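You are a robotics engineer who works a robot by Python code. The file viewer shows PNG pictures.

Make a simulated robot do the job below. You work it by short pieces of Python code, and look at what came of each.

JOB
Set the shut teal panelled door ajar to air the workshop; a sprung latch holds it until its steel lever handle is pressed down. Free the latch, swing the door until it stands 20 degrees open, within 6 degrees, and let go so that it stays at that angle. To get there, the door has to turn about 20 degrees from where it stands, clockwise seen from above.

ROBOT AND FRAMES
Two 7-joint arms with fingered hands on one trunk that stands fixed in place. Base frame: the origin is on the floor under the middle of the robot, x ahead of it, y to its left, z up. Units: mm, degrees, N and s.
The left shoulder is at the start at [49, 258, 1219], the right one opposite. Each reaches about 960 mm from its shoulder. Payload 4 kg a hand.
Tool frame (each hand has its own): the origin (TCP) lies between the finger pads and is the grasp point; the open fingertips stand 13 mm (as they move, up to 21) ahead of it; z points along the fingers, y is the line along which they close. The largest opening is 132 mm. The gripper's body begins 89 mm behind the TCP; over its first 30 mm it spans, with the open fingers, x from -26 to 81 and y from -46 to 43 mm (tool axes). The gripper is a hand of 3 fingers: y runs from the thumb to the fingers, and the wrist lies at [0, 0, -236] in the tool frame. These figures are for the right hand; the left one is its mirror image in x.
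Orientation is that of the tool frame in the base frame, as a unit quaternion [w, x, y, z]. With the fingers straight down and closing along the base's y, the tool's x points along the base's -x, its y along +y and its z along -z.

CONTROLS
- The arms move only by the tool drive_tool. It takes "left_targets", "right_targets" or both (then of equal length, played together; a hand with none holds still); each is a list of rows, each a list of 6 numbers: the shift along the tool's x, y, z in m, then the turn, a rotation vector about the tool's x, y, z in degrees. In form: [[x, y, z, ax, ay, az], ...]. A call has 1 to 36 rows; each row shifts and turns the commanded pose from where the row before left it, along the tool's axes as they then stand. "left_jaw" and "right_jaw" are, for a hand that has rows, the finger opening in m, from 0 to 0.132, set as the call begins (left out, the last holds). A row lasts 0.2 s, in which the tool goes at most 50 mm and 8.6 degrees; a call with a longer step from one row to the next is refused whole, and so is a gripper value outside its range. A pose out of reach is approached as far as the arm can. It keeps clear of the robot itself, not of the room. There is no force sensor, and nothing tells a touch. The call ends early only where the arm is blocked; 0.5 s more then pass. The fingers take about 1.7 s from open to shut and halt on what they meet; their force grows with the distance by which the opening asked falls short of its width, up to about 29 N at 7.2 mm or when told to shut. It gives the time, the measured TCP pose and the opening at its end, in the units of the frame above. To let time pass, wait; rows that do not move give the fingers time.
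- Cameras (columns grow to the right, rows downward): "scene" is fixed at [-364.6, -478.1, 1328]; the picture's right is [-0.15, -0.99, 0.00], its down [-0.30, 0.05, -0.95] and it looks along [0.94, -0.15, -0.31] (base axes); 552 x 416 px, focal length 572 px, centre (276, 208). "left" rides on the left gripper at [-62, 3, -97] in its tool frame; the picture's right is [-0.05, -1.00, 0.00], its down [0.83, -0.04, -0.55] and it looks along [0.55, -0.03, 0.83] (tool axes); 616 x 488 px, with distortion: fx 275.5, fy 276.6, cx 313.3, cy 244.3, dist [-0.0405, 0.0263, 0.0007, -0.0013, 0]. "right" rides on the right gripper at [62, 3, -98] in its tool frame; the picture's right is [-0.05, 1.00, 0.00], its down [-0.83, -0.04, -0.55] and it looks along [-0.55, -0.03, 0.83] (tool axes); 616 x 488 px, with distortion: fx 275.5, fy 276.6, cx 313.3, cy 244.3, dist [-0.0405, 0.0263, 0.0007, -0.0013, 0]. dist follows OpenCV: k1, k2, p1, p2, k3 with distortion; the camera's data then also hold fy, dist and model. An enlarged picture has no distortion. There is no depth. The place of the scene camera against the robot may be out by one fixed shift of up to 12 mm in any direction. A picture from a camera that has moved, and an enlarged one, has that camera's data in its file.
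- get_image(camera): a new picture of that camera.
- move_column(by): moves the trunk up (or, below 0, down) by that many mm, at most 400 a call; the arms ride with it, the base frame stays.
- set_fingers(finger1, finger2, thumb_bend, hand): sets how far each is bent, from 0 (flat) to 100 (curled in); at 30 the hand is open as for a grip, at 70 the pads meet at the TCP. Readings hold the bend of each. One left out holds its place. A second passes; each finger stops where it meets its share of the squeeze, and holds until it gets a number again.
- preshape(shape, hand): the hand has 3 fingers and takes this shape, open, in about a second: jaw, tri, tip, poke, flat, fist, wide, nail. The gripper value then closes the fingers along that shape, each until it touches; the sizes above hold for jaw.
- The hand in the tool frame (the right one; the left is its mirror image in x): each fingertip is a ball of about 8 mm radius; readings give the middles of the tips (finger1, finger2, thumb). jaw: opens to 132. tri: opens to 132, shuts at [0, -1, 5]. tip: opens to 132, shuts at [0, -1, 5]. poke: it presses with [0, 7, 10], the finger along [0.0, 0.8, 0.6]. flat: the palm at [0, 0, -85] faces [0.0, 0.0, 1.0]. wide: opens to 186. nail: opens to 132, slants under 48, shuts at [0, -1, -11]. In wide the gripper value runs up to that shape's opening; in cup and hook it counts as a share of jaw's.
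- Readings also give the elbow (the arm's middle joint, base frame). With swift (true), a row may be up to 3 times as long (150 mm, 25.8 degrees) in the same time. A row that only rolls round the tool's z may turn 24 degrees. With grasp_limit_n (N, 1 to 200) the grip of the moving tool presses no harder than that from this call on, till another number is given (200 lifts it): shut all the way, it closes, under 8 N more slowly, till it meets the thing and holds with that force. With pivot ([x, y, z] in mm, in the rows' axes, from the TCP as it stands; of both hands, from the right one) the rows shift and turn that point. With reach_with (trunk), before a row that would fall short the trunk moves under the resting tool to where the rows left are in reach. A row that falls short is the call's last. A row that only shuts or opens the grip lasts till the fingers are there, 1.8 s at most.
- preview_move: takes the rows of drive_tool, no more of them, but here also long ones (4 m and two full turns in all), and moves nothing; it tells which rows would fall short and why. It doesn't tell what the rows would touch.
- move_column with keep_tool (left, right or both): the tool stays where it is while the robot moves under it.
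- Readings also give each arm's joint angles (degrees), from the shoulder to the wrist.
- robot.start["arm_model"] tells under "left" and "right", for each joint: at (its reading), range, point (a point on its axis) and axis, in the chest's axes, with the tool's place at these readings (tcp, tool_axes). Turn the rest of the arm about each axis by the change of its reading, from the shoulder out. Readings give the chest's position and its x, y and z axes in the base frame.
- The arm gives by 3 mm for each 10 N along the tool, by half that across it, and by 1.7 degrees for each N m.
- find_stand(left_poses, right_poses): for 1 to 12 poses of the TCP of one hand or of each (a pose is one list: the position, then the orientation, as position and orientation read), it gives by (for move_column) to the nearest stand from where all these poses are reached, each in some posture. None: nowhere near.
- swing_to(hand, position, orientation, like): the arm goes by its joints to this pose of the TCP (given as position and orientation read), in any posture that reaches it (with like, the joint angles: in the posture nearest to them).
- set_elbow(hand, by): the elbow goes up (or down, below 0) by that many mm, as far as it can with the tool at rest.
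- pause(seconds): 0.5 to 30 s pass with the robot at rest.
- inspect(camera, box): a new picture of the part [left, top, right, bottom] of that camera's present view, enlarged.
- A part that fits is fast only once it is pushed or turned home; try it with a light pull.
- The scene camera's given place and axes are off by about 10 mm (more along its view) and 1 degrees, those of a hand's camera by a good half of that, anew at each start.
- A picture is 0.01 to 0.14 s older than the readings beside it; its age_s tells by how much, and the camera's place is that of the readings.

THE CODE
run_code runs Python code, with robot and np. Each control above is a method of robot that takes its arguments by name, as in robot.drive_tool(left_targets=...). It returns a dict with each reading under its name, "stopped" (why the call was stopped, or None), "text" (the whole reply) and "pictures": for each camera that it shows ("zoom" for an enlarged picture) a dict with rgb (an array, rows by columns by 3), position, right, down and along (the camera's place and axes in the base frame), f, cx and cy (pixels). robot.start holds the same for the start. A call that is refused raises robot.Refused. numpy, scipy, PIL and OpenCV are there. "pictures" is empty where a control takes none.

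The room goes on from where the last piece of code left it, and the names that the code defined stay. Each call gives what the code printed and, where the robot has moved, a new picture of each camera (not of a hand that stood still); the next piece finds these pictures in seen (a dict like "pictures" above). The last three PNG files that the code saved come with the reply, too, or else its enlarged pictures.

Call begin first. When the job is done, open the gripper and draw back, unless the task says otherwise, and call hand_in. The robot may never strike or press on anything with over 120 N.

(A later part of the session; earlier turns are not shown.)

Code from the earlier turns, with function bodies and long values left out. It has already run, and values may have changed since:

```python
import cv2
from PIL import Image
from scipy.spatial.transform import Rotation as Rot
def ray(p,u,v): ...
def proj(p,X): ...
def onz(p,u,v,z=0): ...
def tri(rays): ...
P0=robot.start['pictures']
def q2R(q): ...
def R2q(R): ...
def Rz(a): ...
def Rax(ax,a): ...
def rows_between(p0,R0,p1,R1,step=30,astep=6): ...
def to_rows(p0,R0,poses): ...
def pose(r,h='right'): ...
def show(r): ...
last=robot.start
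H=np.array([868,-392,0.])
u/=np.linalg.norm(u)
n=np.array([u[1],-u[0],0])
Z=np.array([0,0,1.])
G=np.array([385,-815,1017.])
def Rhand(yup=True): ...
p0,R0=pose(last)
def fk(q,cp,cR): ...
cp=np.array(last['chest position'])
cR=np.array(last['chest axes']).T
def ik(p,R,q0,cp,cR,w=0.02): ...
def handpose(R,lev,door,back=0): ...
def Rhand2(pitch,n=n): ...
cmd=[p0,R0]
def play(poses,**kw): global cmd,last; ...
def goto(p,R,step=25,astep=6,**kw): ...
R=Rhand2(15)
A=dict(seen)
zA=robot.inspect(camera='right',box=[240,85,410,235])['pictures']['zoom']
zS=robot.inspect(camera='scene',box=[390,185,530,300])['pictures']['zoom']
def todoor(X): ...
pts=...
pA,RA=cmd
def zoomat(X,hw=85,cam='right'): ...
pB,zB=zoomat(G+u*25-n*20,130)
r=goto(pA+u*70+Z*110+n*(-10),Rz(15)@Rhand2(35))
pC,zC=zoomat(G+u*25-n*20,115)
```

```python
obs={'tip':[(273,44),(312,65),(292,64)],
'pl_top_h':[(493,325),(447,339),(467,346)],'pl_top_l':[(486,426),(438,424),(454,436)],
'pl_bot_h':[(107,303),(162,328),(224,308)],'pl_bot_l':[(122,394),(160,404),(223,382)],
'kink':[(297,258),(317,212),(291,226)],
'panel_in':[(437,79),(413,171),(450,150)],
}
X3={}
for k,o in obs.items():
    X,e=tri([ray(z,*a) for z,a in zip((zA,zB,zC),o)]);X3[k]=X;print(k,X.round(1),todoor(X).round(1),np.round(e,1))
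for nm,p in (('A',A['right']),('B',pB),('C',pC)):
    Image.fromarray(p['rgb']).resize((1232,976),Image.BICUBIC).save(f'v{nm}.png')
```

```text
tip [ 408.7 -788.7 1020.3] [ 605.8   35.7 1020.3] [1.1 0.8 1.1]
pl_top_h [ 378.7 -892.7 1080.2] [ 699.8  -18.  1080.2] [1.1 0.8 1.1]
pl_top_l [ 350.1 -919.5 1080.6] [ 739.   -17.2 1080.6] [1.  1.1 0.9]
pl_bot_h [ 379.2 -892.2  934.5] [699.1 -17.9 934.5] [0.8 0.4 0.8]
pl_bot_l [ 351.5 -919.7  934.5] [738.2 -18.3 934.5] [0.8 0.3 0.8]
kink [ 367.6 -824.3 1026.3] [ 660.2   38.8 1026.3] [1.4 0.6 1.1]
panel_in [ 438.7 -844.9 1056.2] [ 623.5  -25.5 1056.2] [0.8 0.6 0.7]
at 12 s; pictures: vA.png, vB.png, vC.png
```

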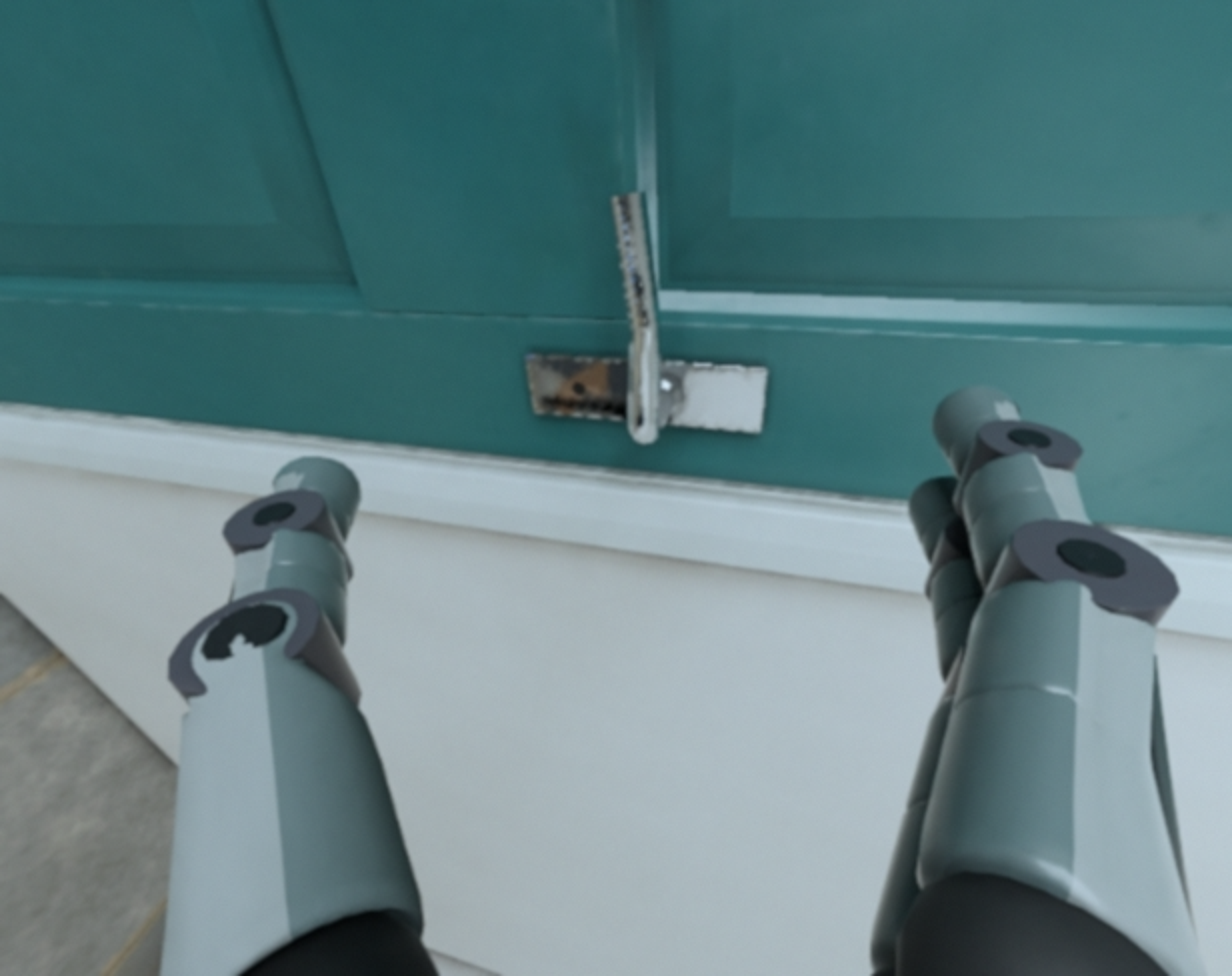

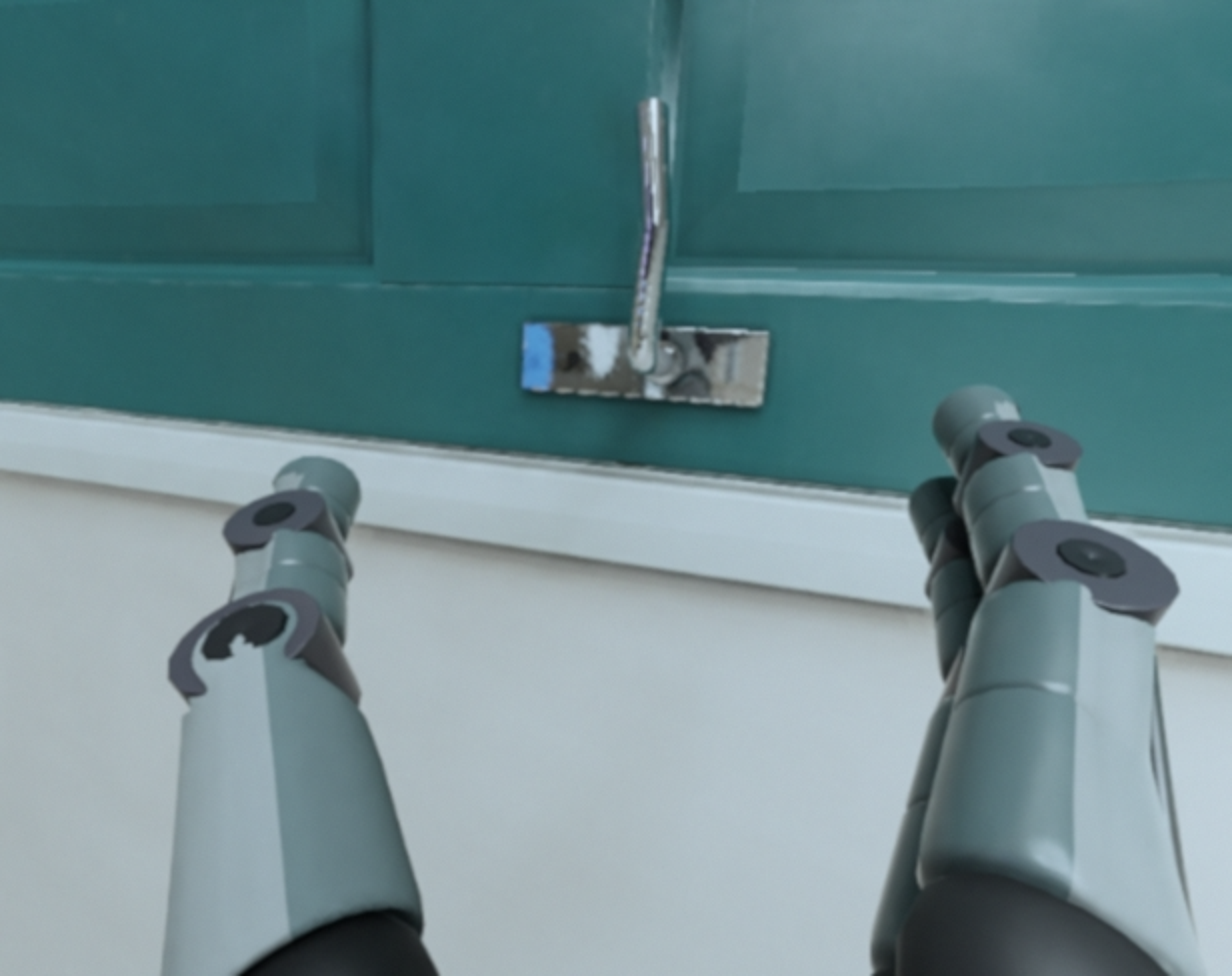

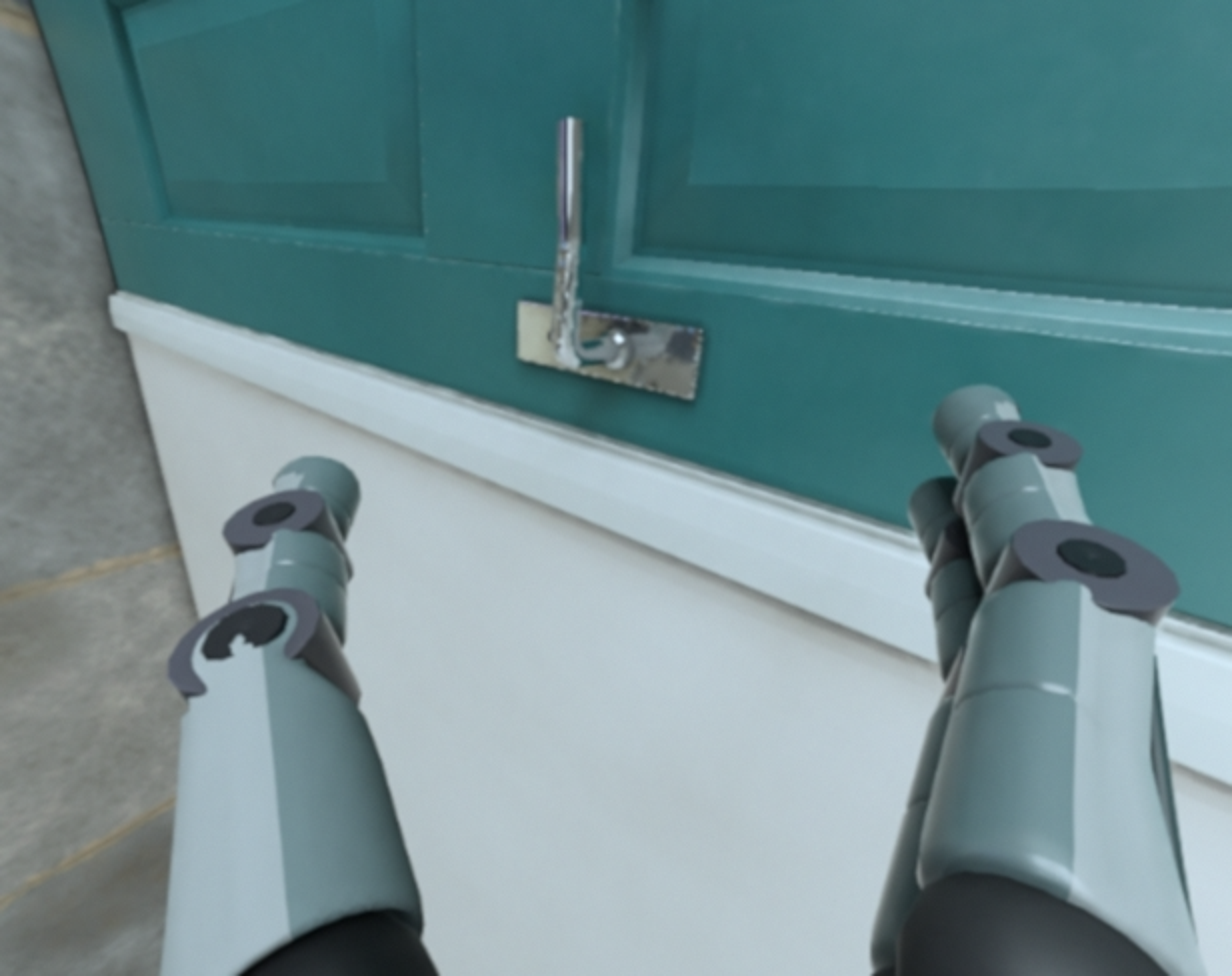

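```python
def onn(p,uu,vv,nn):
    o,d=ray(p,uu,vv); t=(nn-(o-H)@n)/(d@n); return todoor(o+d*t)
print('spindle',onn(zC,354,371,-13),onn(zB,322,373,-13),onn(zA,333,370,-13))
print('elbow of lever',onn(zB,301,368,36),onn(zC,285,375,36))
for nn in (-22,-15,-5):
  print(nn,'hinge',onn(P0['right'],386,390,nn),onn(P0['right'],344,198,nn),onn(P0['scene'],145,155,nn))
print('latch edge',onn(pB,310,231,-22),onn(pC,300,221,-22))
print('stile',onn(pB,250,142,-22),'hinge stile',onn(P0['right'],334,300,-22),onn(P0['right'],339,400,-22), 'latch stile',onn(P0['right'],40,80,-22))
# panel corners seen by scene and start right picture
for a,b in [((191,268),(333,271)),((186,187),(338,339)),((282,295),(248,213))]:
    X,e=tri([ray(P0['scene'],*a),ray(P0['right'],*b)]);print(todoor(X),np.round(e,1))
def fromdoor(a,b,c): return H+a*u+b*n+c*Z
S=fromdoor(719,36,1022); G=fromdoor(637,37,1023.7)
cp=np.array(last['chest position']);cR=np.array(last['chest axes']).T
qn=np.array(last['right_joint angles'])
for dz in (0,100,200):
  for pitch in (0,15,30):
    R=Rax(n,6)@Rhand2(pitch);q=qn.copy();c=cp+Z*dz
    print('dz',dz,'pitch',pitch)
    for a in [(0,0,60),(0,0,0),(40,0,0),(40,4,0),(0,4,0),(0,12,0),(0,20,0),(0,20,60)]:
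        p,Rr=handpose(R,*a);q,e=ik(p,Rr,q,c,cR,0.01)
        if a in [(0,0,0),(40,0,0),(0,20,0),(0,20,60)]: print('  ',a,q.round(),round(e,1),fk(q,c,cR)[2][3].round(),(p-236*Rr[:,2]).round())
```

```text
spindle [ 717.805  -13.    1026.64 ] [ 717.934  -13.    1022.298] [ 719.552  -13.    1024.115]
elbow of lever [ 719.394   36.    1023.48 ] [ 716.984   36.    1026.075]
-22 hinge [ -32.16   -22.    1032.317] [-35.82  -22.    182.359] [ -34.89   -22.    1051.853]
-15 hinge [ -21.047  -15.    1039.136] [-24.614 -15.    210.768] [ -26.53   -15.    1054.212]
-5 hinge [  -5.172   -5.    1048.878] [ -8.607  -5.    251.351] [ -14.586   -5.    1057.582]
latch edge [778.353 -22.    999.207] [ 783.184  -22.    1012.582]
stile [674.95  -22.    914.843] hinge stile [ 90.641 -22.    886.159] [  98.665  -22.    1094.363] latch stile [671.108 -22.    852.4  ]
[110.377  -2.527 824.736] [1.8 1.8]
[ 114.137    0.67  1008.408] [0.6 0.6]
[335.01  -21.41  817.306] [7.3 7.3]
dz 0 pitch 0
   (0, 0, 0) [   7.    7.   70.  102. -124.   29.  124.] 0.0 [  63. -329.  886.] [ 221. -640. 1024.]
   (40, 0, 0) [ -17.   19.   56.   94. -115.    6.   99.] 0.0 [ -61. -396.  927.] [ 208. -653.  971.]
   (0, 20, 0) [ -19.  -23.   64.  144. -164.   23.  172.] 31.6 [ -79. -153.  922.] [ 175. -404. 1024.]
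   (0, 20, 60) [ -36.  -23.   58.  144. -153.   10.  172.] 65.5 [-161. -151.  972.] [ 150. -349. 1024.]
dz 0 pitch 15
   (0, 0, 0) [  16.    9.   74.  109. -150.   53.  140.] 0.0 [ 110. -340.  894.] [ 231. -642. 1084.]
   (40, 0, 0) [  10.    4.   71.  105. -155.   34.  107.] 0.0 [  79. -314.  885.] [ 245. -628. 1013.]
   (0, 20, 0) [  -6.  -23.   69.  144. -164.   41.  165.] 41.9 [ -12. -154.  901.] [ 184. -409. 1084.]
   (0, 20, 60) [ -29.  -23.   63.  144. -152.   25.  172.] 81.8 [-130. -152.  949.] [ 160. -354. 1084.]
dz 0 pitch 30
   (0, 0, 0) [  11.   20.   69.  109. -160.   72.  158.] 0.0 [  83. -405.  914.] [ 252. -654. 1141.]
   (40, 0, 0) [ -28.   40.   58.  108. -164.   57.  172.] 35.4 [ -78. -498. 1011.] [ 291. -616. 1053.]
   (0, 20, 0) [  -2.   -5.   73.  144. -164.   78.  172.] 55.8 [   7. -259.  881.] [ 199. -428. 1141.]
   (0, 20, 60) [ -12.  -10.   76.  144. -150.   70.  172.] 100.9 [ -54. -232.  895.] [ 175. -373. 1141.]
dz 100 pitch 0
   (0, 0, 0) [ -24.   25.   44.   89. -102.   -9.  134.] 0.0 [ -83. -424. 1051.] [ 221. -640. 1024.]
   (40, 0, 0) [ -29.   33.   37.   80. -110.  -19.  113.] 0.0 [ -93. -460. 1082.] [ 208. -653.  971.]
   (0, 20, 0) [-38.  -0.  24. 121. -83. -46.  99.] 0.0 [-173. -272. 1060.] [ 175. -404. 1024.]
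   (0, 20, 60) [-48.   2.  15. 126. -87. -56. 104.] 0.0 [-210. -281. 1097.] [ 150. -349. 1024.]
dz 100 pitch 15
   (0, 0, 0) [  11.    4.   73.   99. -140.   38.  130.] 0.0 [  81. -312.  985.] [ 231. -642. 1084.]
   (40, 0, 0) [   6.    3.   67.   91. -142.   17.   96.] 0.0 [  53. -306.  982.] [ 245. -628. 1013.]
   (0, 20, 0) [ -19.  -23.   62.  137. -164.   32.  172.] 38.2 [ -79. -152. 1021.] [ 184. -409. 1084.]
   (0, 20, 60) [ -34.  -23.   57.  140. -156.   26.  172.] 68.5 [-149. -151. 1063.] [ 160. -354. 1084.]
dz 100 pitch 30
   (0, 0, 0) [  12.   10.   71.  103. -159.   58.  149.] 0.0 [  88. -348.  993.] [ 252. -654. 1141.]
   (40, 0, 0) [  44.   -8.   94.   98. -164.   29.   72.] 0.0 [ 251. -240. 1047.] [ 291. -616. 1053.]
   (0, 20, 0) [ -10.  -23.   69.  142. -164.   55.  170.] 36.0 [ -34. -154. 1006.] [ 199. -428. 1141.]
   (0, 20, 60) [ -17.  -23.   65.  144. -164.   56.  172.] 59.1 [ -69. -153. 1017.] [ 175. -373. 1141.]
dz 200 pitch 0
   (0, 0, 0) [ -26.   36.   28.   73. -109.  -27.  155.] 0.0 [ -74. -471. 1181.] [ 221. -640. 1024.]
   (40, 0, 0) [ -23.   41.   18.   61. -111.  -36.  125.] 0.0 [ -50. -490. 1188.] [ 208. -653.  971.]
   (0, 20, 0) [-37.   9.  17. 104. -90. -55. 116.] 0.0 [-164. -321. 1159.] [ 175. -404. 1024.]
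   (0, 20, 60) [-43.   9.  10. 109. -92. -63. 118.] 0.0 [-188. -315. 1179.] [ 150. -349. 1024.]
dz 200 pitch 15
   (0, 0, 0) [   1.    6.   63.   83. -120.   19.  119.] 0.0 [  31. -325. 1086.] [ 231. -642. 1084.]
   (40, 0, 0) [  -7.   14.   49.   72. -121.   -6.   95.] 0.0 [  -6. -364. 1100.] [ 245. -628. 1013.]
   (0, 20, 0) [ -21.  -23.   57.  121. -164.   12.  171.] 38.0 [ -88. -151. 1126.] [ 184. -409. 1084.]
   (0, 20, 60) [ -36.  -23.   48.  123. -157.    3.  172.] 61.1 [-154. -148. 1168.] [ 160. -354. 1084.]
dz 200 pitch 30
   (0, 0, 0) [  12.    5.   73.   92. -154.   44.  138.] 0.0 [  89. -319. 1087.] [ 252. -654. 1141.]
   (40, 0, 0) [  25.   -4.   82.   82. -159.   15.   87.] 0.0 [ 160. -265. 1098.] [ 291. -616. 1053.]
   (0, 20, 0) [  87.  -21.  146.  124. -137.   47.   56.] 0.0 [ 363. -156. 1343.] [ 199. -428. 1141.]
   (0, 20, 60) [  83.  -23.  147.  129. -142.   54.   66.] 39.1 [ 352. -142. 1322.] [ 175. -373. 1141.]
at 12 s; pictures: none, as the robot has not moved
```

```python
Hh=fromdoor(-10,-8,0)
S=fromdoor(718.5,36,1023); G=fromdoor(637,37,1023.5)
RG=Rax(n,6)@Rhand2(5)
def handpose(R,lev,door,back=0,Gp=None):
    Gp=G if Gp is None else Gp
    Rl=Rax(n,lev)
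    p=S+Rl@(Gp-S)+n*back; R=Rl@R
    return Hh+Rz(-door)@(p-Hh),Rz(-door)@R
print(todoor(handpose(RG,30,0)[0]))
r=goto(G+n*90,RG,25,5);show(r)
last=robot.move_column(by=150,keep_tool='right');show(last)
def path(keys,R=None,dl=5,dd=1.5,db=20):
    R=RG if R is None else R
    out=[]
    for a,b in zip(keys[:-1],keys[1:]):
        a=np.array(a,float);b=np.array(b,float)
        m=int(max(1,np.ceil(np.max(np.abs(b-a)/[dl,dd,db]))))
        out+=[handpose(R,*(a+(b-a)*i/m)) for i in range(1,m+1)]
    return out
ps=path([(0,0,90),(0,0,0),(42,0,0),(42,4,0),(0,4,0),(0,20,0),(0,20,70)],dl=8,dd=2,db=45)
print(len(ps))
print(robot.preview_move(right_targets=to_rows(cmd[0],cmd[1],ps))['text'])
```

```text
[647.669  37.    982.683]
err [-2.7  1.7  1.7] [ 0.32 -0.05  0.02]
stopped None
time 13.5
right_position [320.0, -743.2, 1025.2]
right_orientation [0.638, 0.671, 0.31, 0.217]
right_finger_gap 132.3
right_bend [30.0, 30.0, 30.0]
right_fingertips [[11.2, 73.9, 4.3], [-12.3, 73.9, 4.5], [0.5, -74.3, 4.0]]
right_joint angles [-11.0, 1.2, 71.0, 120.4, -131.9, 33.2, 147.4]
right_elbow [-45.2, -296.0, 891.7]
chest position [11.5, -1.5, 1222.8]
trunk travel left (down, up) [-250.0, 212.0]
stopped None
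time 16.4
right_position [320.3, -742.6, 1023.2]
right_orientation [0.638, 0.67, 0.311, 0.217]
right_finger_gap 132.3
right_bend [30.0, 30.0, 30.0]
right_fingertips [[11.2, 73.9, 4.3], [-12.3, 73.9, 4.5], [0.5, -74.3, 4.0]]
right_joint angles [-28.4, 8.3, 50.7, 99.6, -131.4, 1.7, 152.4]
right_elbow [-128.9, -331.0, 1074.5]
chest position [-23.5, -2.2, 1375.3]
trunk travel left (down, up) [-400.0, 62.0]
26
every row is in reach
right fingertips at the last pose, as now bent (base frame): [[264.0, -552.0, 1096.0], [242.0, -562.0, 1099.0], [233.0, -550.0, 950.0]]
at 16 s; pictures: scene, right, left
```

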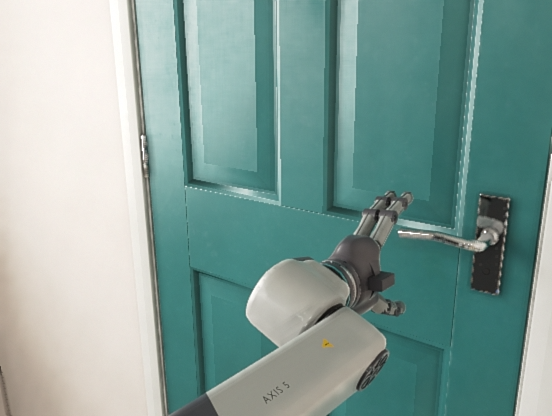

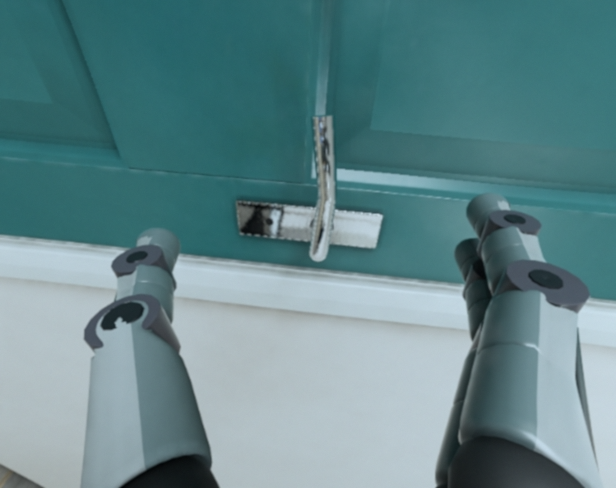

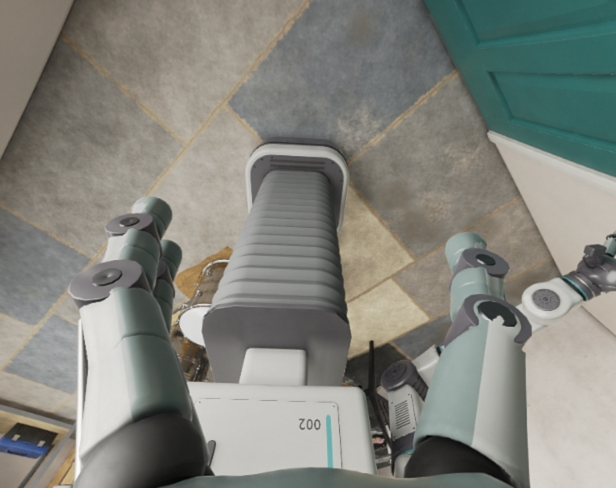

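```python
L0=seen['left']
last=robot.set_elbow(hand='right',by=130);show(last)
cmd=list(pose(last))
r=goto(G+n*35,RG,15,5,right_jaw=0.06);show(r)
ps=path([(0,0,35),(0,0,0),(42,0,0),(42,4,0),(0,4,0),(0,20,0),(0,20,70)],dl=8,dd=2,db=45)
print(robot.preview_move(right_targets=to_rows(cmd[0],cmd[1],ps))['text'])
p=robot.get_image(camera='right')['pictures']['right']
im=cv2.resize(p['rgb'],None,fx=2,fy=2,interpolation=cv2.INTER_CUBIC)
for X in list(X3.values())+[G,S]:
    c=proj(p,X)[0]*2+.5; cv2.circle(im,(int(c[0]),int(c[1])),4,(255,0,0),1)
pp,RR=pose(last)
for t in last['right_fingertips']:
    c=proj(p,pp+RR@np.array(t))[0]*2+.5; cv2.circle(im,(int(c[0]),int(c[1])),4,(255,255,0),1)
Image.fromarray(im).save('o.png')
```

```text
stopped None
time 18.5
right_position [320.2, -744.0, 1024.9]
right_orientation [0.638, 0.67, 0.311, 0.218]
right_finger_gap 132.4
right_bend [30.0, 30.0, 30.0]
right_fingertips [[11.2, 73.9, 4.3], [-12.3, 73.9, 4.5], [0.5, -74.3, 4.0]]
right_joint angles [-54.3, 41.3, 25.4, 97.7, -71.5, -38.7, 129.4]
right_elbow [-170.1, -491.8, 1209.0]
chest position [-24.3, -2.0, 1374.9]
trunk travel left (down, up) [-400.0, 62.0]
err [-0.7 -0.9 -0.7] [-0.13  0.01  0.27]
stopped None
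time 19.8
right_position [360.4, -785.3, 1022.8]
right_orientation [0.64, 0.669, 0.308, 0.22]
right_finger_gap 75.3
right_bend [50.0, 50.0, 44.0]
right_fingertips [[13.2, 40.1, 6.2], [-12.5, 39.7, 5.4], [0.6, -49.2, 5.2]]
right_joint angles [-43.8, 43.3, 24.2, 88.2, -72.8, -32.9, 129.6]
right_elbow [-133.8, -499.7, 1184.2]
chest position [-23.8, -2.3, 1374.6]
trunk travel left (down, up) [-400.0, 62.0]
every row is in reach
right fingertips at the last pose, as now bent (base frame): [[262.0, -552.0, 1059.0], [240.0, -561.0, 1062.0], [240.0, -554.0, 979.0]]
at 20 s; pictures: scene, right, o.png
```

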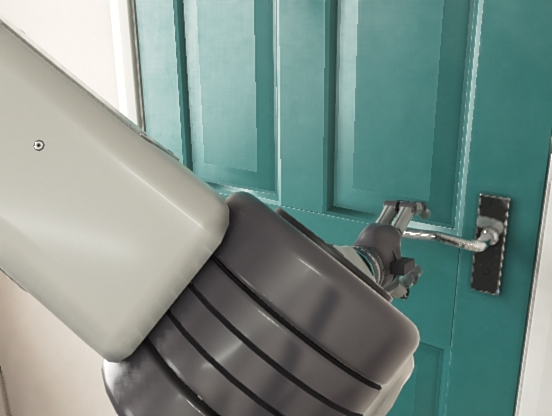

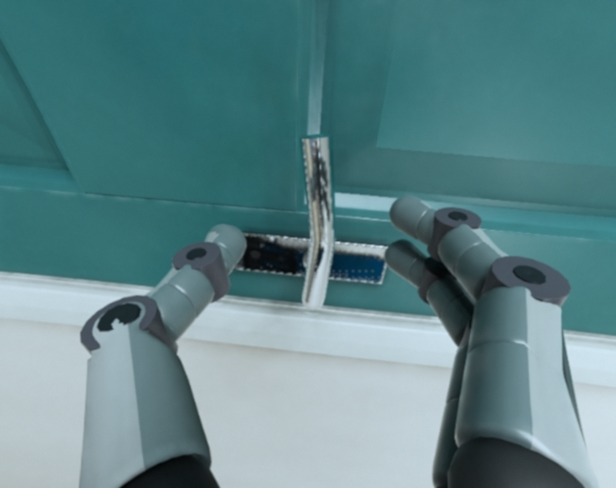

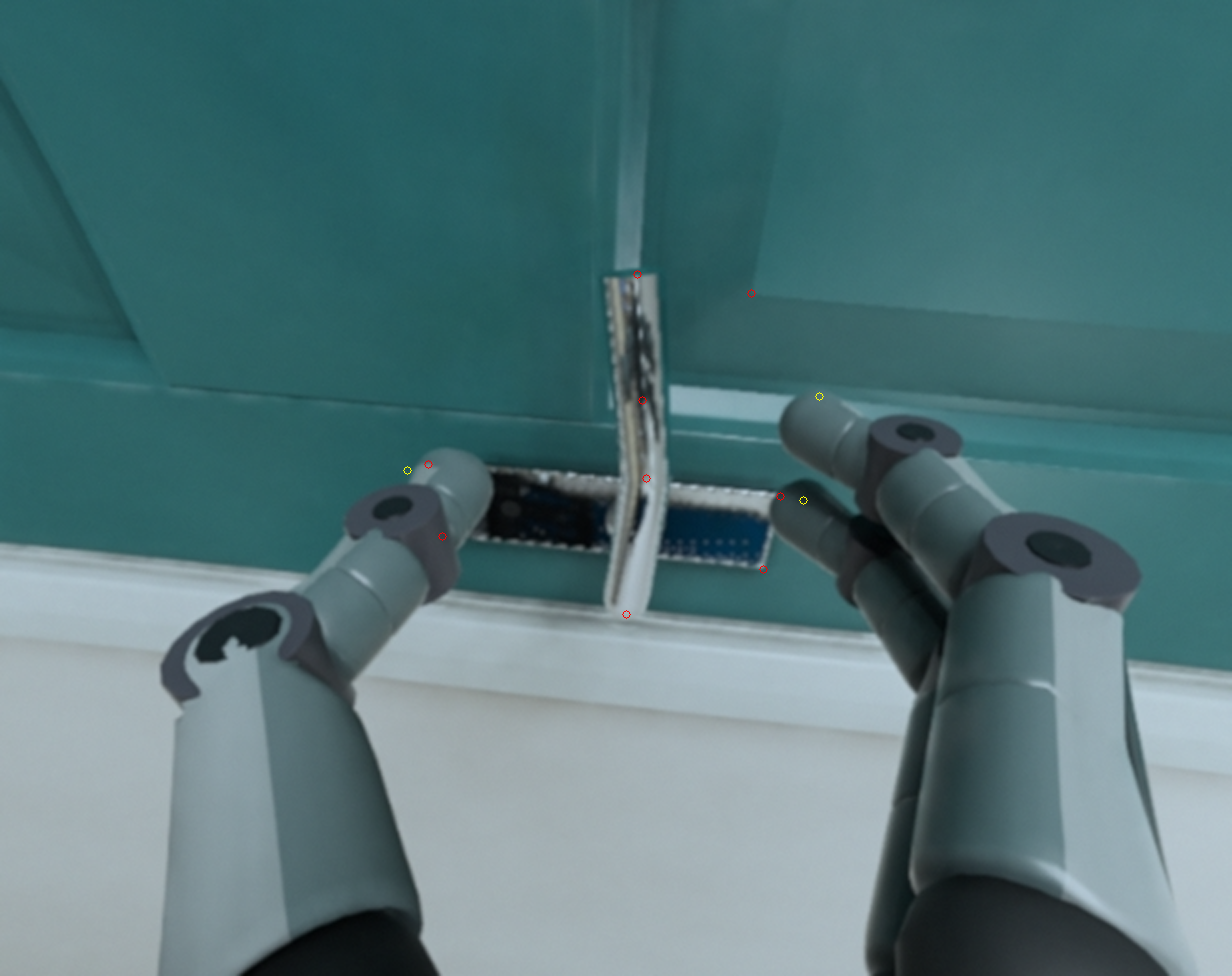

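```python
r=goto(G+n*50,RG,15,5)
r=play([(cmd[0],cmd[1])]*6,right_jaw=0.012);show(r)
z=robot.inspect(camera='right',box=[160,120,480,400])
z=robot.inspect(camera='scene',box=[340,170,500,310])
```

```text
err [-0.   0.5 -0.9] [-0.13  0.01  0.27]
err [-0.2  0.2 -1.2] [-0.13  0.01  0.27]
stopped None
time 23.4
right_position [350.4, -773.4, 1022.3]
right_orientation [0.64, 0.669, 0.308, 0.22]
right_finger_gap 12.2
right_bend [66.0, 66.0, 66.0]
right_fingertips [[11.3, 13.6, 5.7], [-11.6, 13.6, 5.2], [0.5, -14.4, 4.6]]
right_joint angles [-45.7, 41.6, 25.0, 90.7, -73.1, -33.5, 128.9]
right_elbow [-143.4, -495.2, 1182.8]
chest position [-24.3, -2.0, 1374.6]
trunk travel left (down, up) [-400.0, 62.0]
at 23 s; pictures: scene, right, 030_zoom.png, 031_zoom.png
```

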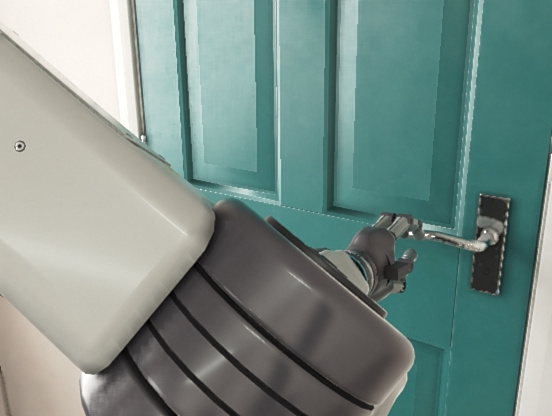

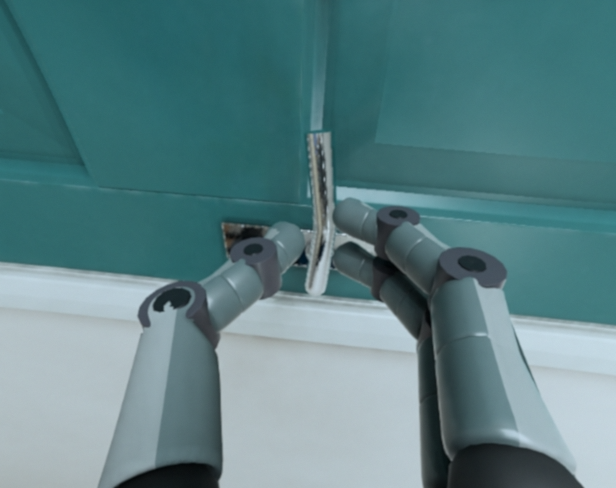

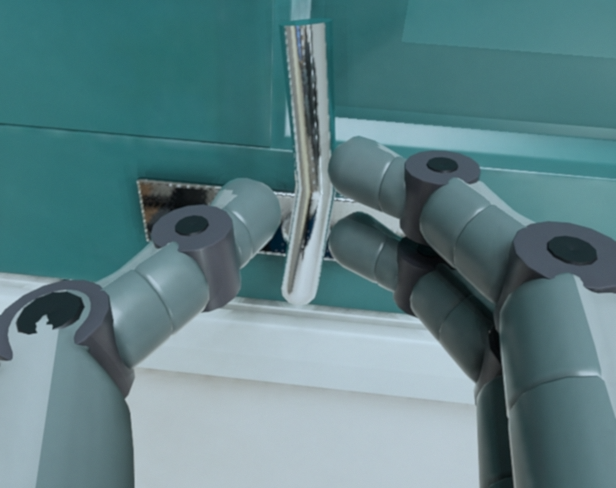

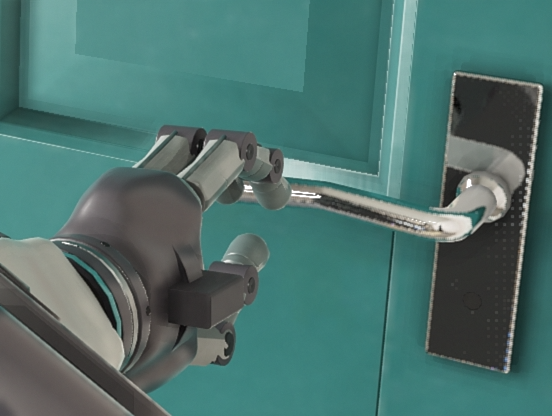

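```python
zf=robot.inspect(camera='right',box=[260,180,400,292])['pictures']['zoom']
pp,RR=pose(last)
im=zf['rgb'].copy()
for t in last['right_fingertips']:
    X=pp+RR@np.array(t); c=proj(zf,X)[0]; d=(X-zf['position'])@zf['along']
    print(c,8*zf['f']/d,d)
    cv2.circle(im,(int(c[0]),int(c[1])),int(8*zf['f']/d),(255,255,0),1)
Image.fromarray(im).resize((1232,976),Image.BICUBIC).save('o.png')
print(RR.T@(zf['position']-pp))
```

```text
[377.81  108.919] 84.56004081771482 113.22605698168277
[374.878 309.261] 76.24474381133638 125.57455794843183
[ 95.397 225.196] 80.33720536620075 119.17765817664495
[ 61.679   2.77  -97.305]
at 23 s; pictures: o.png
```

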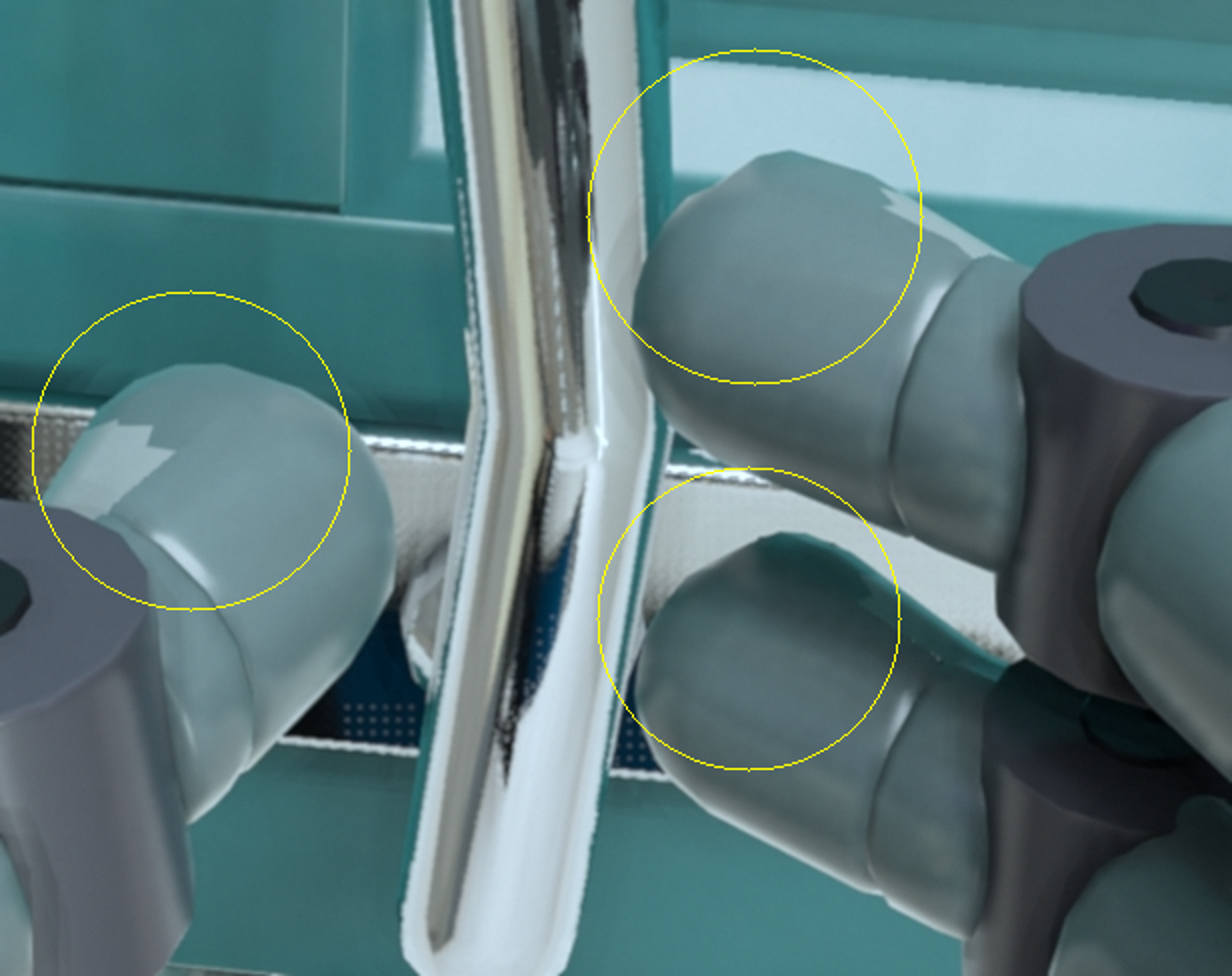

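```python
S=fromdoor(716,34,1020.5); G=fromdoor(634,31,1020.5)
r=play([(cmd[0],cmd[1])]*4,right_jaw=0.05)
r=goto(G,RG,8,5);show(r)
z=robot.inspect(camera='right',box=[160,120,480,400])
z=robot.inspect(camera='scene',box=[370,170,530,310])
```

```text
err [-0.2  0.2 -1.2] [-0.13  0.01  0.27]
err [ 0.  -0.1  1.4] [-0.13  0.01  0.27]
stopped None
time 27.1
right_position [391.8, -811.8, 1021.9]
right_orientation [0.64, 0.669, 0.308, 0.22]
right_finger_gap 49.6
right_bend [55.0, 55.0, 55.0]
right_fingertips [[12.4, 32.5, 5.3], [-11.2, 32.6, 4.9], [-0.2, -33.5, 3.9]]
right_joint angles [-36.9, 47.1, 21.0, 80.9, -72.6, -30.7, 131.0]
right_elbow [-100.0, -514.8, 1180.9]
chest position [-23.5, -2.9, 1373.7]
trunk travel left (down, up) [-400.0, 62.0]
at 27 s; pictures: scene, right, 036_zoom.png, 037_zoom.png
```

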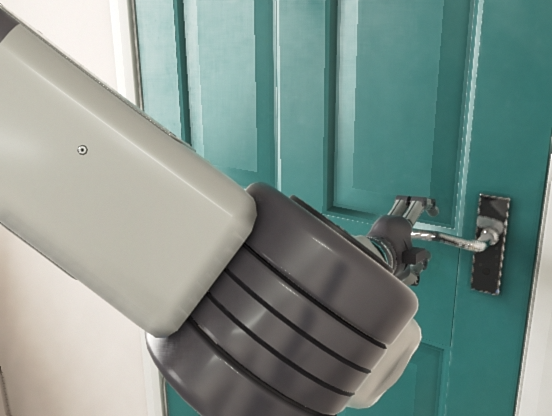

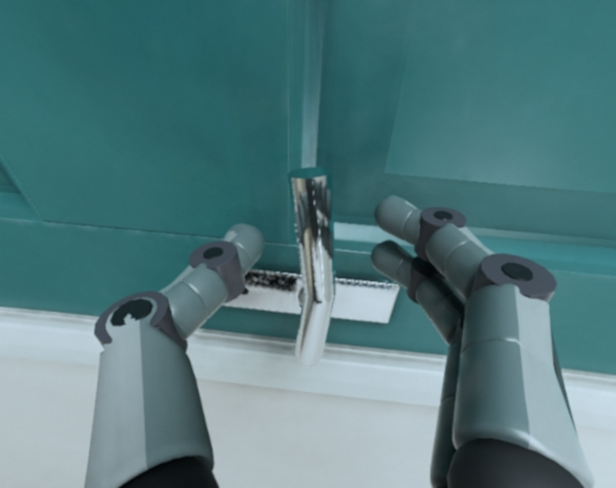

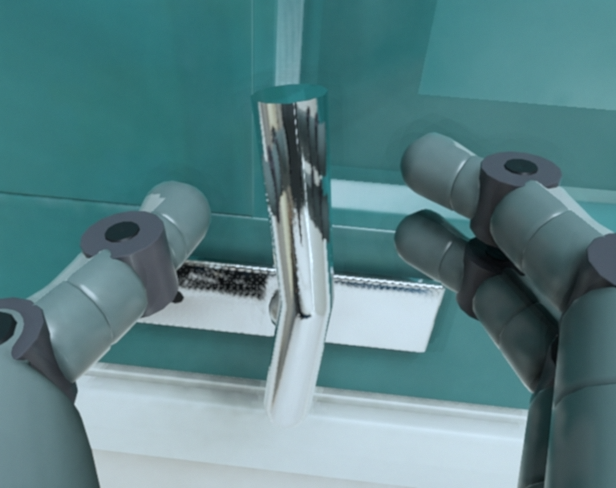

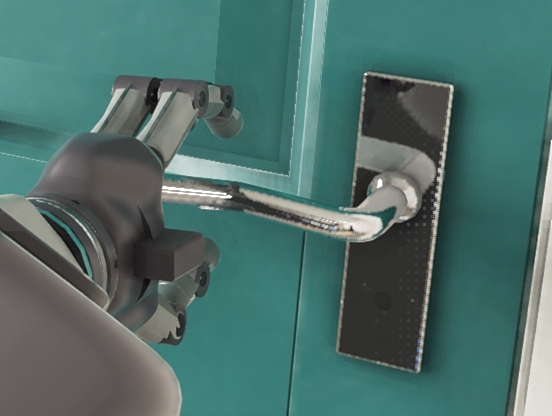

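```python
r=play([(cmd[0],cmd[1])]*6,right_jaw=0.0);show(r)
z=robot.inspect(camera='right',box=[160,140,480,400])
z=robot.inspect(camera='scene',box=[370,170,530,310])
```

```text
err [ 3.  -4.8 -1.7] [-0.   -0.14 -0.03]
stopped None
time 30.0
right_position [394.8, -816.5, 1018.8]
right_orientation [0.64, 0.669, 0.309, 0.217]
right_finger_gap 1.7
right_bend [72.0, 73.0, 69.0]
right_fingertips [[11.9, 2.8, 3.4], [-12.0, 1.1, 3.5], [-0.3, -6.4, 0.7]]
right_joint angles [-36.4, 47.2, 20.8, 80.4, -72.5, -30.8, 130.7]
right_elbow [-96.5, -516.6, 1181.1]
chest position [-20.9, -7.3, 1374.7]
trunk travel left (down, up) [-400.0, 62.0]
at 30 s; pictures: scene, right, 040_zoom.png, 041_zoom.png
```

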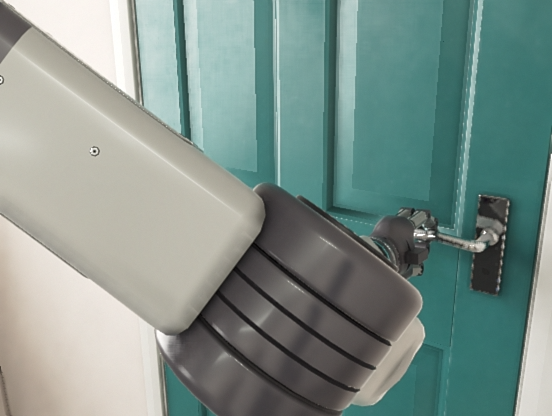

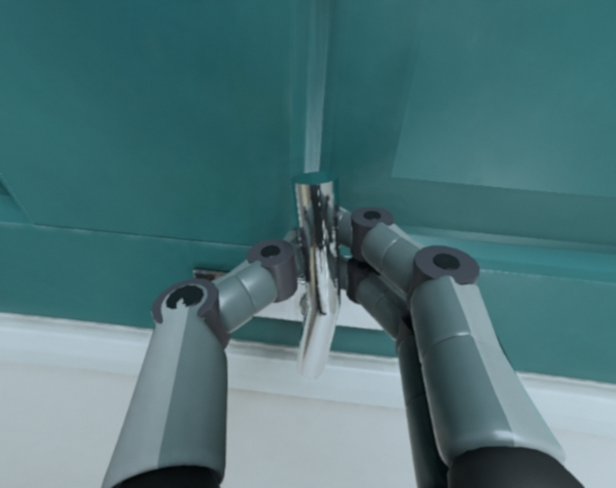

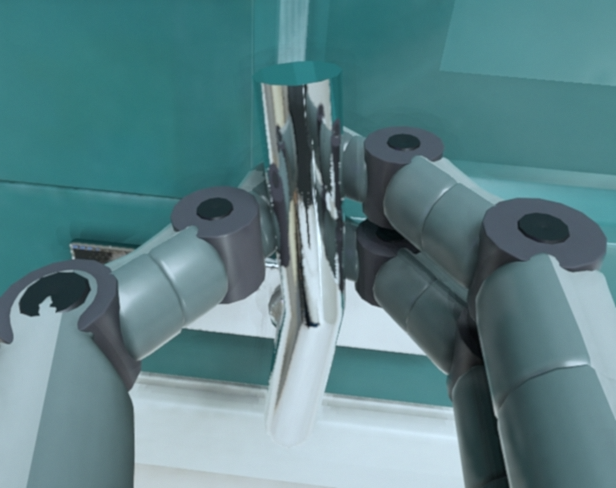

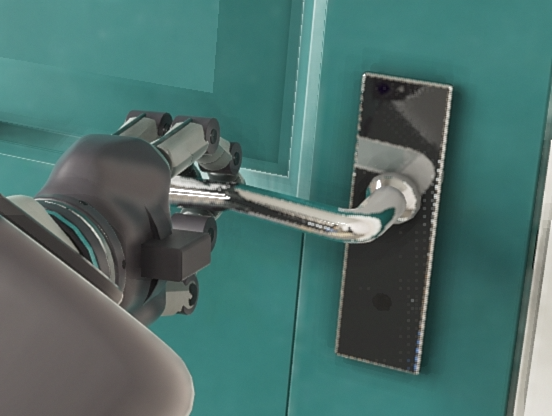

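```python
G=fromdoor(634,25.5,1020.3)
r=goto(G,RG,3,5)
def state():
    p,R=pose(last); e=p-cmd[0]
    print('tcp door',todoor(p).round(1),'err in tool',(cmd[1].T@e).round(1),'gap',last['right_finger_gap'],last['right_fingertips'],last['right_joint angles'])
state()
r=play(path([(0,0,0),(10,0,0)],dl=2.5));state()
r=play(path([(10,0,0),(20,0,0)],dl=2.5));state()
z=robot.inspect(camera='scene',box=[370,170,530,310])
```

```text
err [ 0.4 -2.9 -0.6] [-0.08 -0.18 -0.05]
tcp door [ 635.7   23.2 1019.7] err in tool [-1.7 -0.6  2.4] gap 1.6 [[11.9, 1.7, 2.7], [-12.0, 1.1, 3.5], [-0.3, -6.4, 0.7]] [-35.9, 47.4, 20.5, 79.7, -73.0, -30.6, 131.4]
err [ 1.4 -3.7  1.8] [-0.04 -0.21  0.26]
tcp door [ 636.8   21.9 1007.9] err in tool [-2.   1.6  3.5] gap 0.2 [[11.9, 1.7, 2.7], [-12.5, 0.4, 2.7], [-0.8, -2.7, 0.4]] [-34.5, 49.2, 16.7, 77.0, -73.3, -33.1, 124.4]
err [ 1.2 -2.9  1.3] [ 0.12 -0.63  0.3 ]
tcp door [640.2  22.6 993.6] err in tool [-1.6  0.9  2.8] gap 0.2 [[12.1, 2.0, 4.1], [-12.5, 0.4, 2.7], [0.2, -4.0, 1.0]] [-32.6, 49.5, 13.7, 74.5, -73.8, -35.1, 116.2]
at 33 s; pictures: scene, right, 046_zoom.png
```

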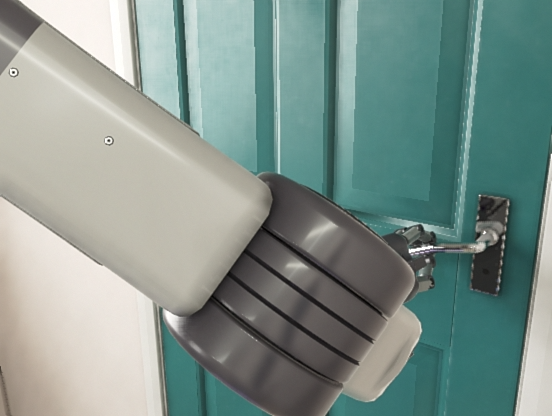

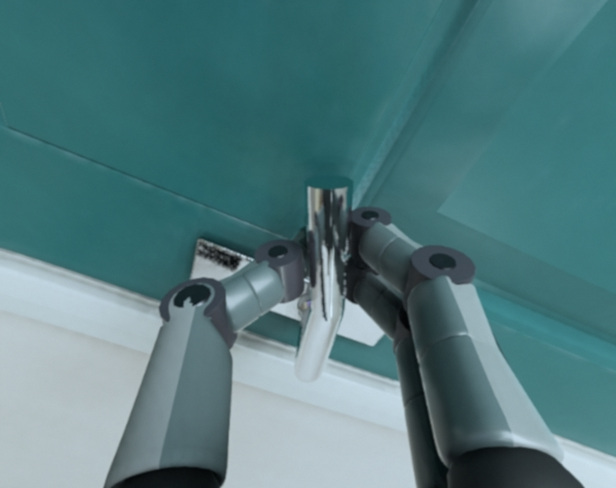

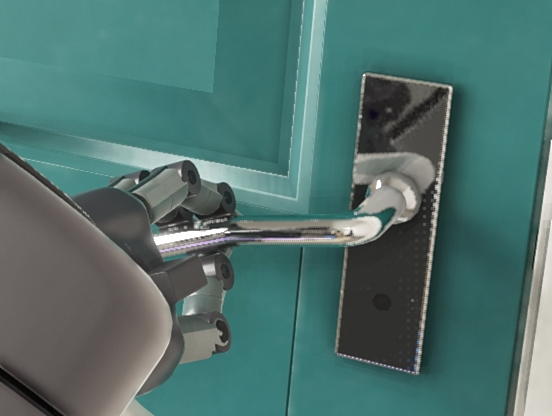

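```python
lev=20
for a in (25,30,34,38):
    r=play(path([(lev,0,0),(a,0,0)],dl=2.5));lev=a;print(a);state()
    p,R=pose(last);e=cmd[1].T@(p-cmd[0])
    if e[1]>3.5 or last['right_finger_gap']>6 or last['stopped']: break
z=robot.inspect(camera='scene',box=[392,170,552,310])
```

```text
err [ 2.5 -3.3  2.8] [-0.1  -0.33  0.51]
25
tcp door [642.3  21.3 988.5] err in tool [-1.9  2.5  4. ] gap 0.2 [[12.1, 2.0, 4.1], [-12.5, 0.4, 2.7], [0.2, -4.0, 1.0]] [-32.0, 50.0, 12.4, 73.1, -74.9, -36.0, 113.4]
err [ 2.7 -1.8  2. ] [-0.01 -0.29  0.48]
30
tcp door [644.4  22.3 981.3] err in tool [-0.6  2.3  3. ] gap 0.2 [[12.1, 2.0, 4.1], [-12.5, 0.4, 2.7], [0.2, -4.0, 1.0]] [-31.4, 50.3, 11.1, 71.7, -75.8, -36.7, 110.2]
err [0.4 1.4 0.9] [ 0.01 -0.47  0.2 ]
34
tcp door [646.9  26.2 975.4] err in tool [ 0.4  1.4 -0.8] gap 0.2 [[12.3, 0.7, 2.9], [-12.5, 0.4, 2.7], [0.3, -1.9, -0.7]] [-30.6, 50.0, 9.7, 70.5, -76.5, -37.8, 107.0]
err [-0.7  1.5  0.8] [ 0.12 -0.07  0.03]
38
tcp door [650.9  27.1 970.7] err in tool [-0.2  0.9 -1.7] gap 0.2 [[11.9, -0.5, 2.4], [-12.5, 0.4, 2.7], [0.3, -1.9, -0.7]] [-30.7, 50.5, 9.1, 69.6, -77.2, -38.0, 104.6]
at 37 s; pictures: scene, right, 052_zoom.png
```

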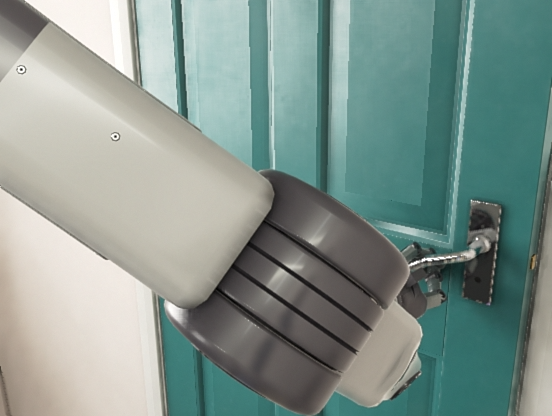

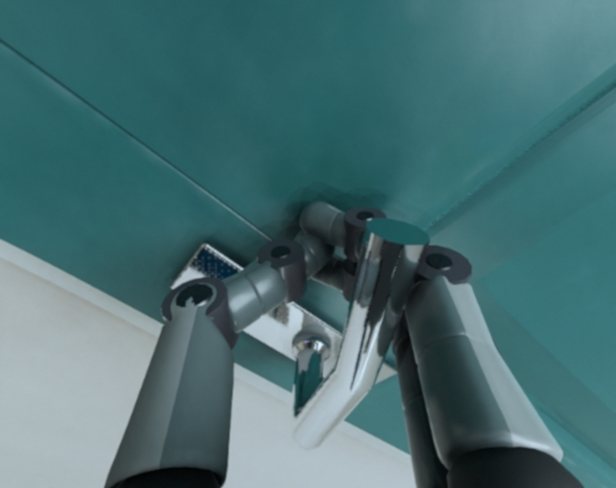

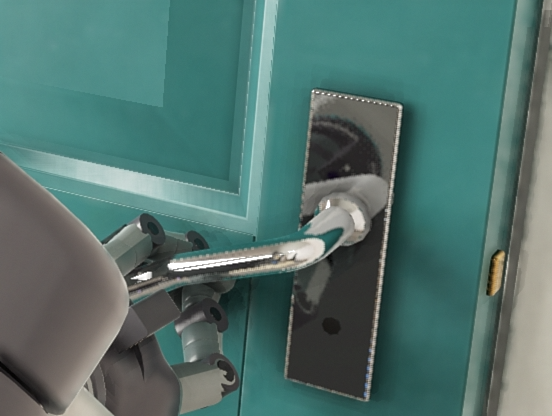

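```python
r=play(path([(38,0,0),(38,0.6,0),(36,3,0)],dd=0.3));state()
z=robot.inspect(camera='scene',box=[372,170,552,330])
```

```text
err [-0.6  1.1 -0.5] [ 0.26 -0.02  0.1 ]
tcp door [646.8  61.1 971.6] err in tool [ 0.6 -0.3 -1.2] gap 0.2 [[11.9, -0.5, 2.4], [-12.5, 0.4, 2.7], [0.3, -1.9, -0.7]] [-34.9, 45.7, 12.4, 77.6, -72.6, -41.7, 97.5]
at 39 s; pictures: scene, right, 055_zoom.png
```

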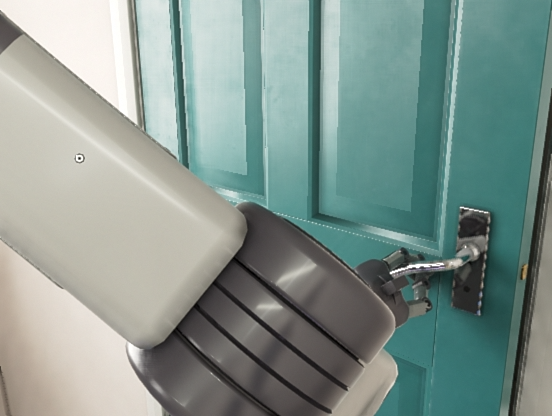

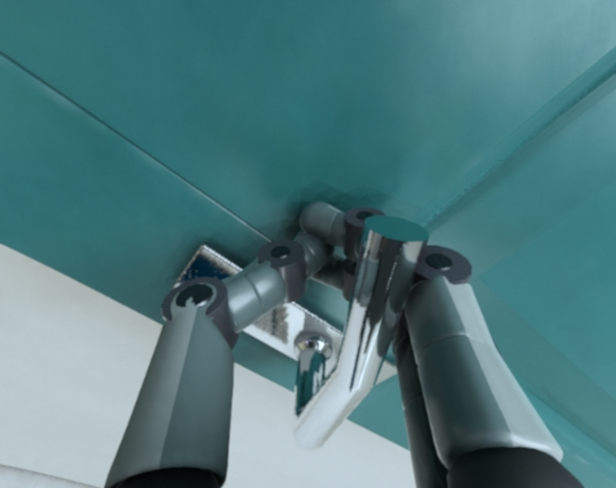

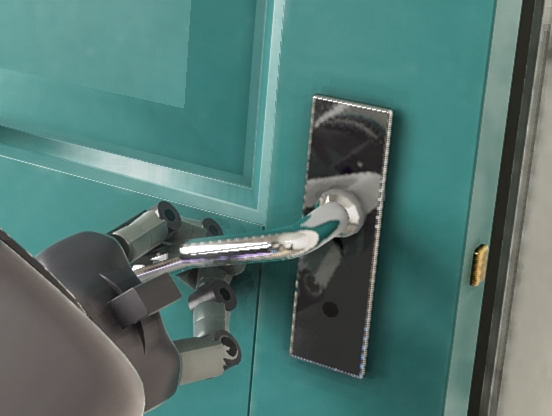

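```python
r=play(path([(36,3,0),(15,5,0)],dl=2.5,dd=0.3));state()
r=play(path([(15,5,0),(0,8,0)],dl=2.5,dd=0.3));state()
z=robot.inspect(camera='scene',box=[352,170,552,350])
```

```text
err [-0.2 -0.6  0.8] [-0.03 -0.04  0.16]
tcp door [632.   81.5 999.9] err in tool [-0.8  0.6  0.2] gap 0.2 [[11.9, -0.5, 2.4], [-12.5, 0.4, 2.7], [0.3, -1.9, -0.7]] [-38.1, 40.8, 18.0, 87.4, -68.0, -40.9, 107.3]
err [-1.   0.2 -1.5] [-0.34  0.07 -0.17]
tcp door [ 623.7  115.6 1018.8] err in tool [-0.5 -1.6 -0.6] gap 0.2 [[11.9, -0.5, 2.4], [-11.7, -0.8, 1.7], [0.3, -1.9, -0.7]] [-41.1, 34.6, 21.3, 96.8, -65.8, -42.7, 113.3]
at 44 s; pictures: scene, right, 059_zoom.png
```

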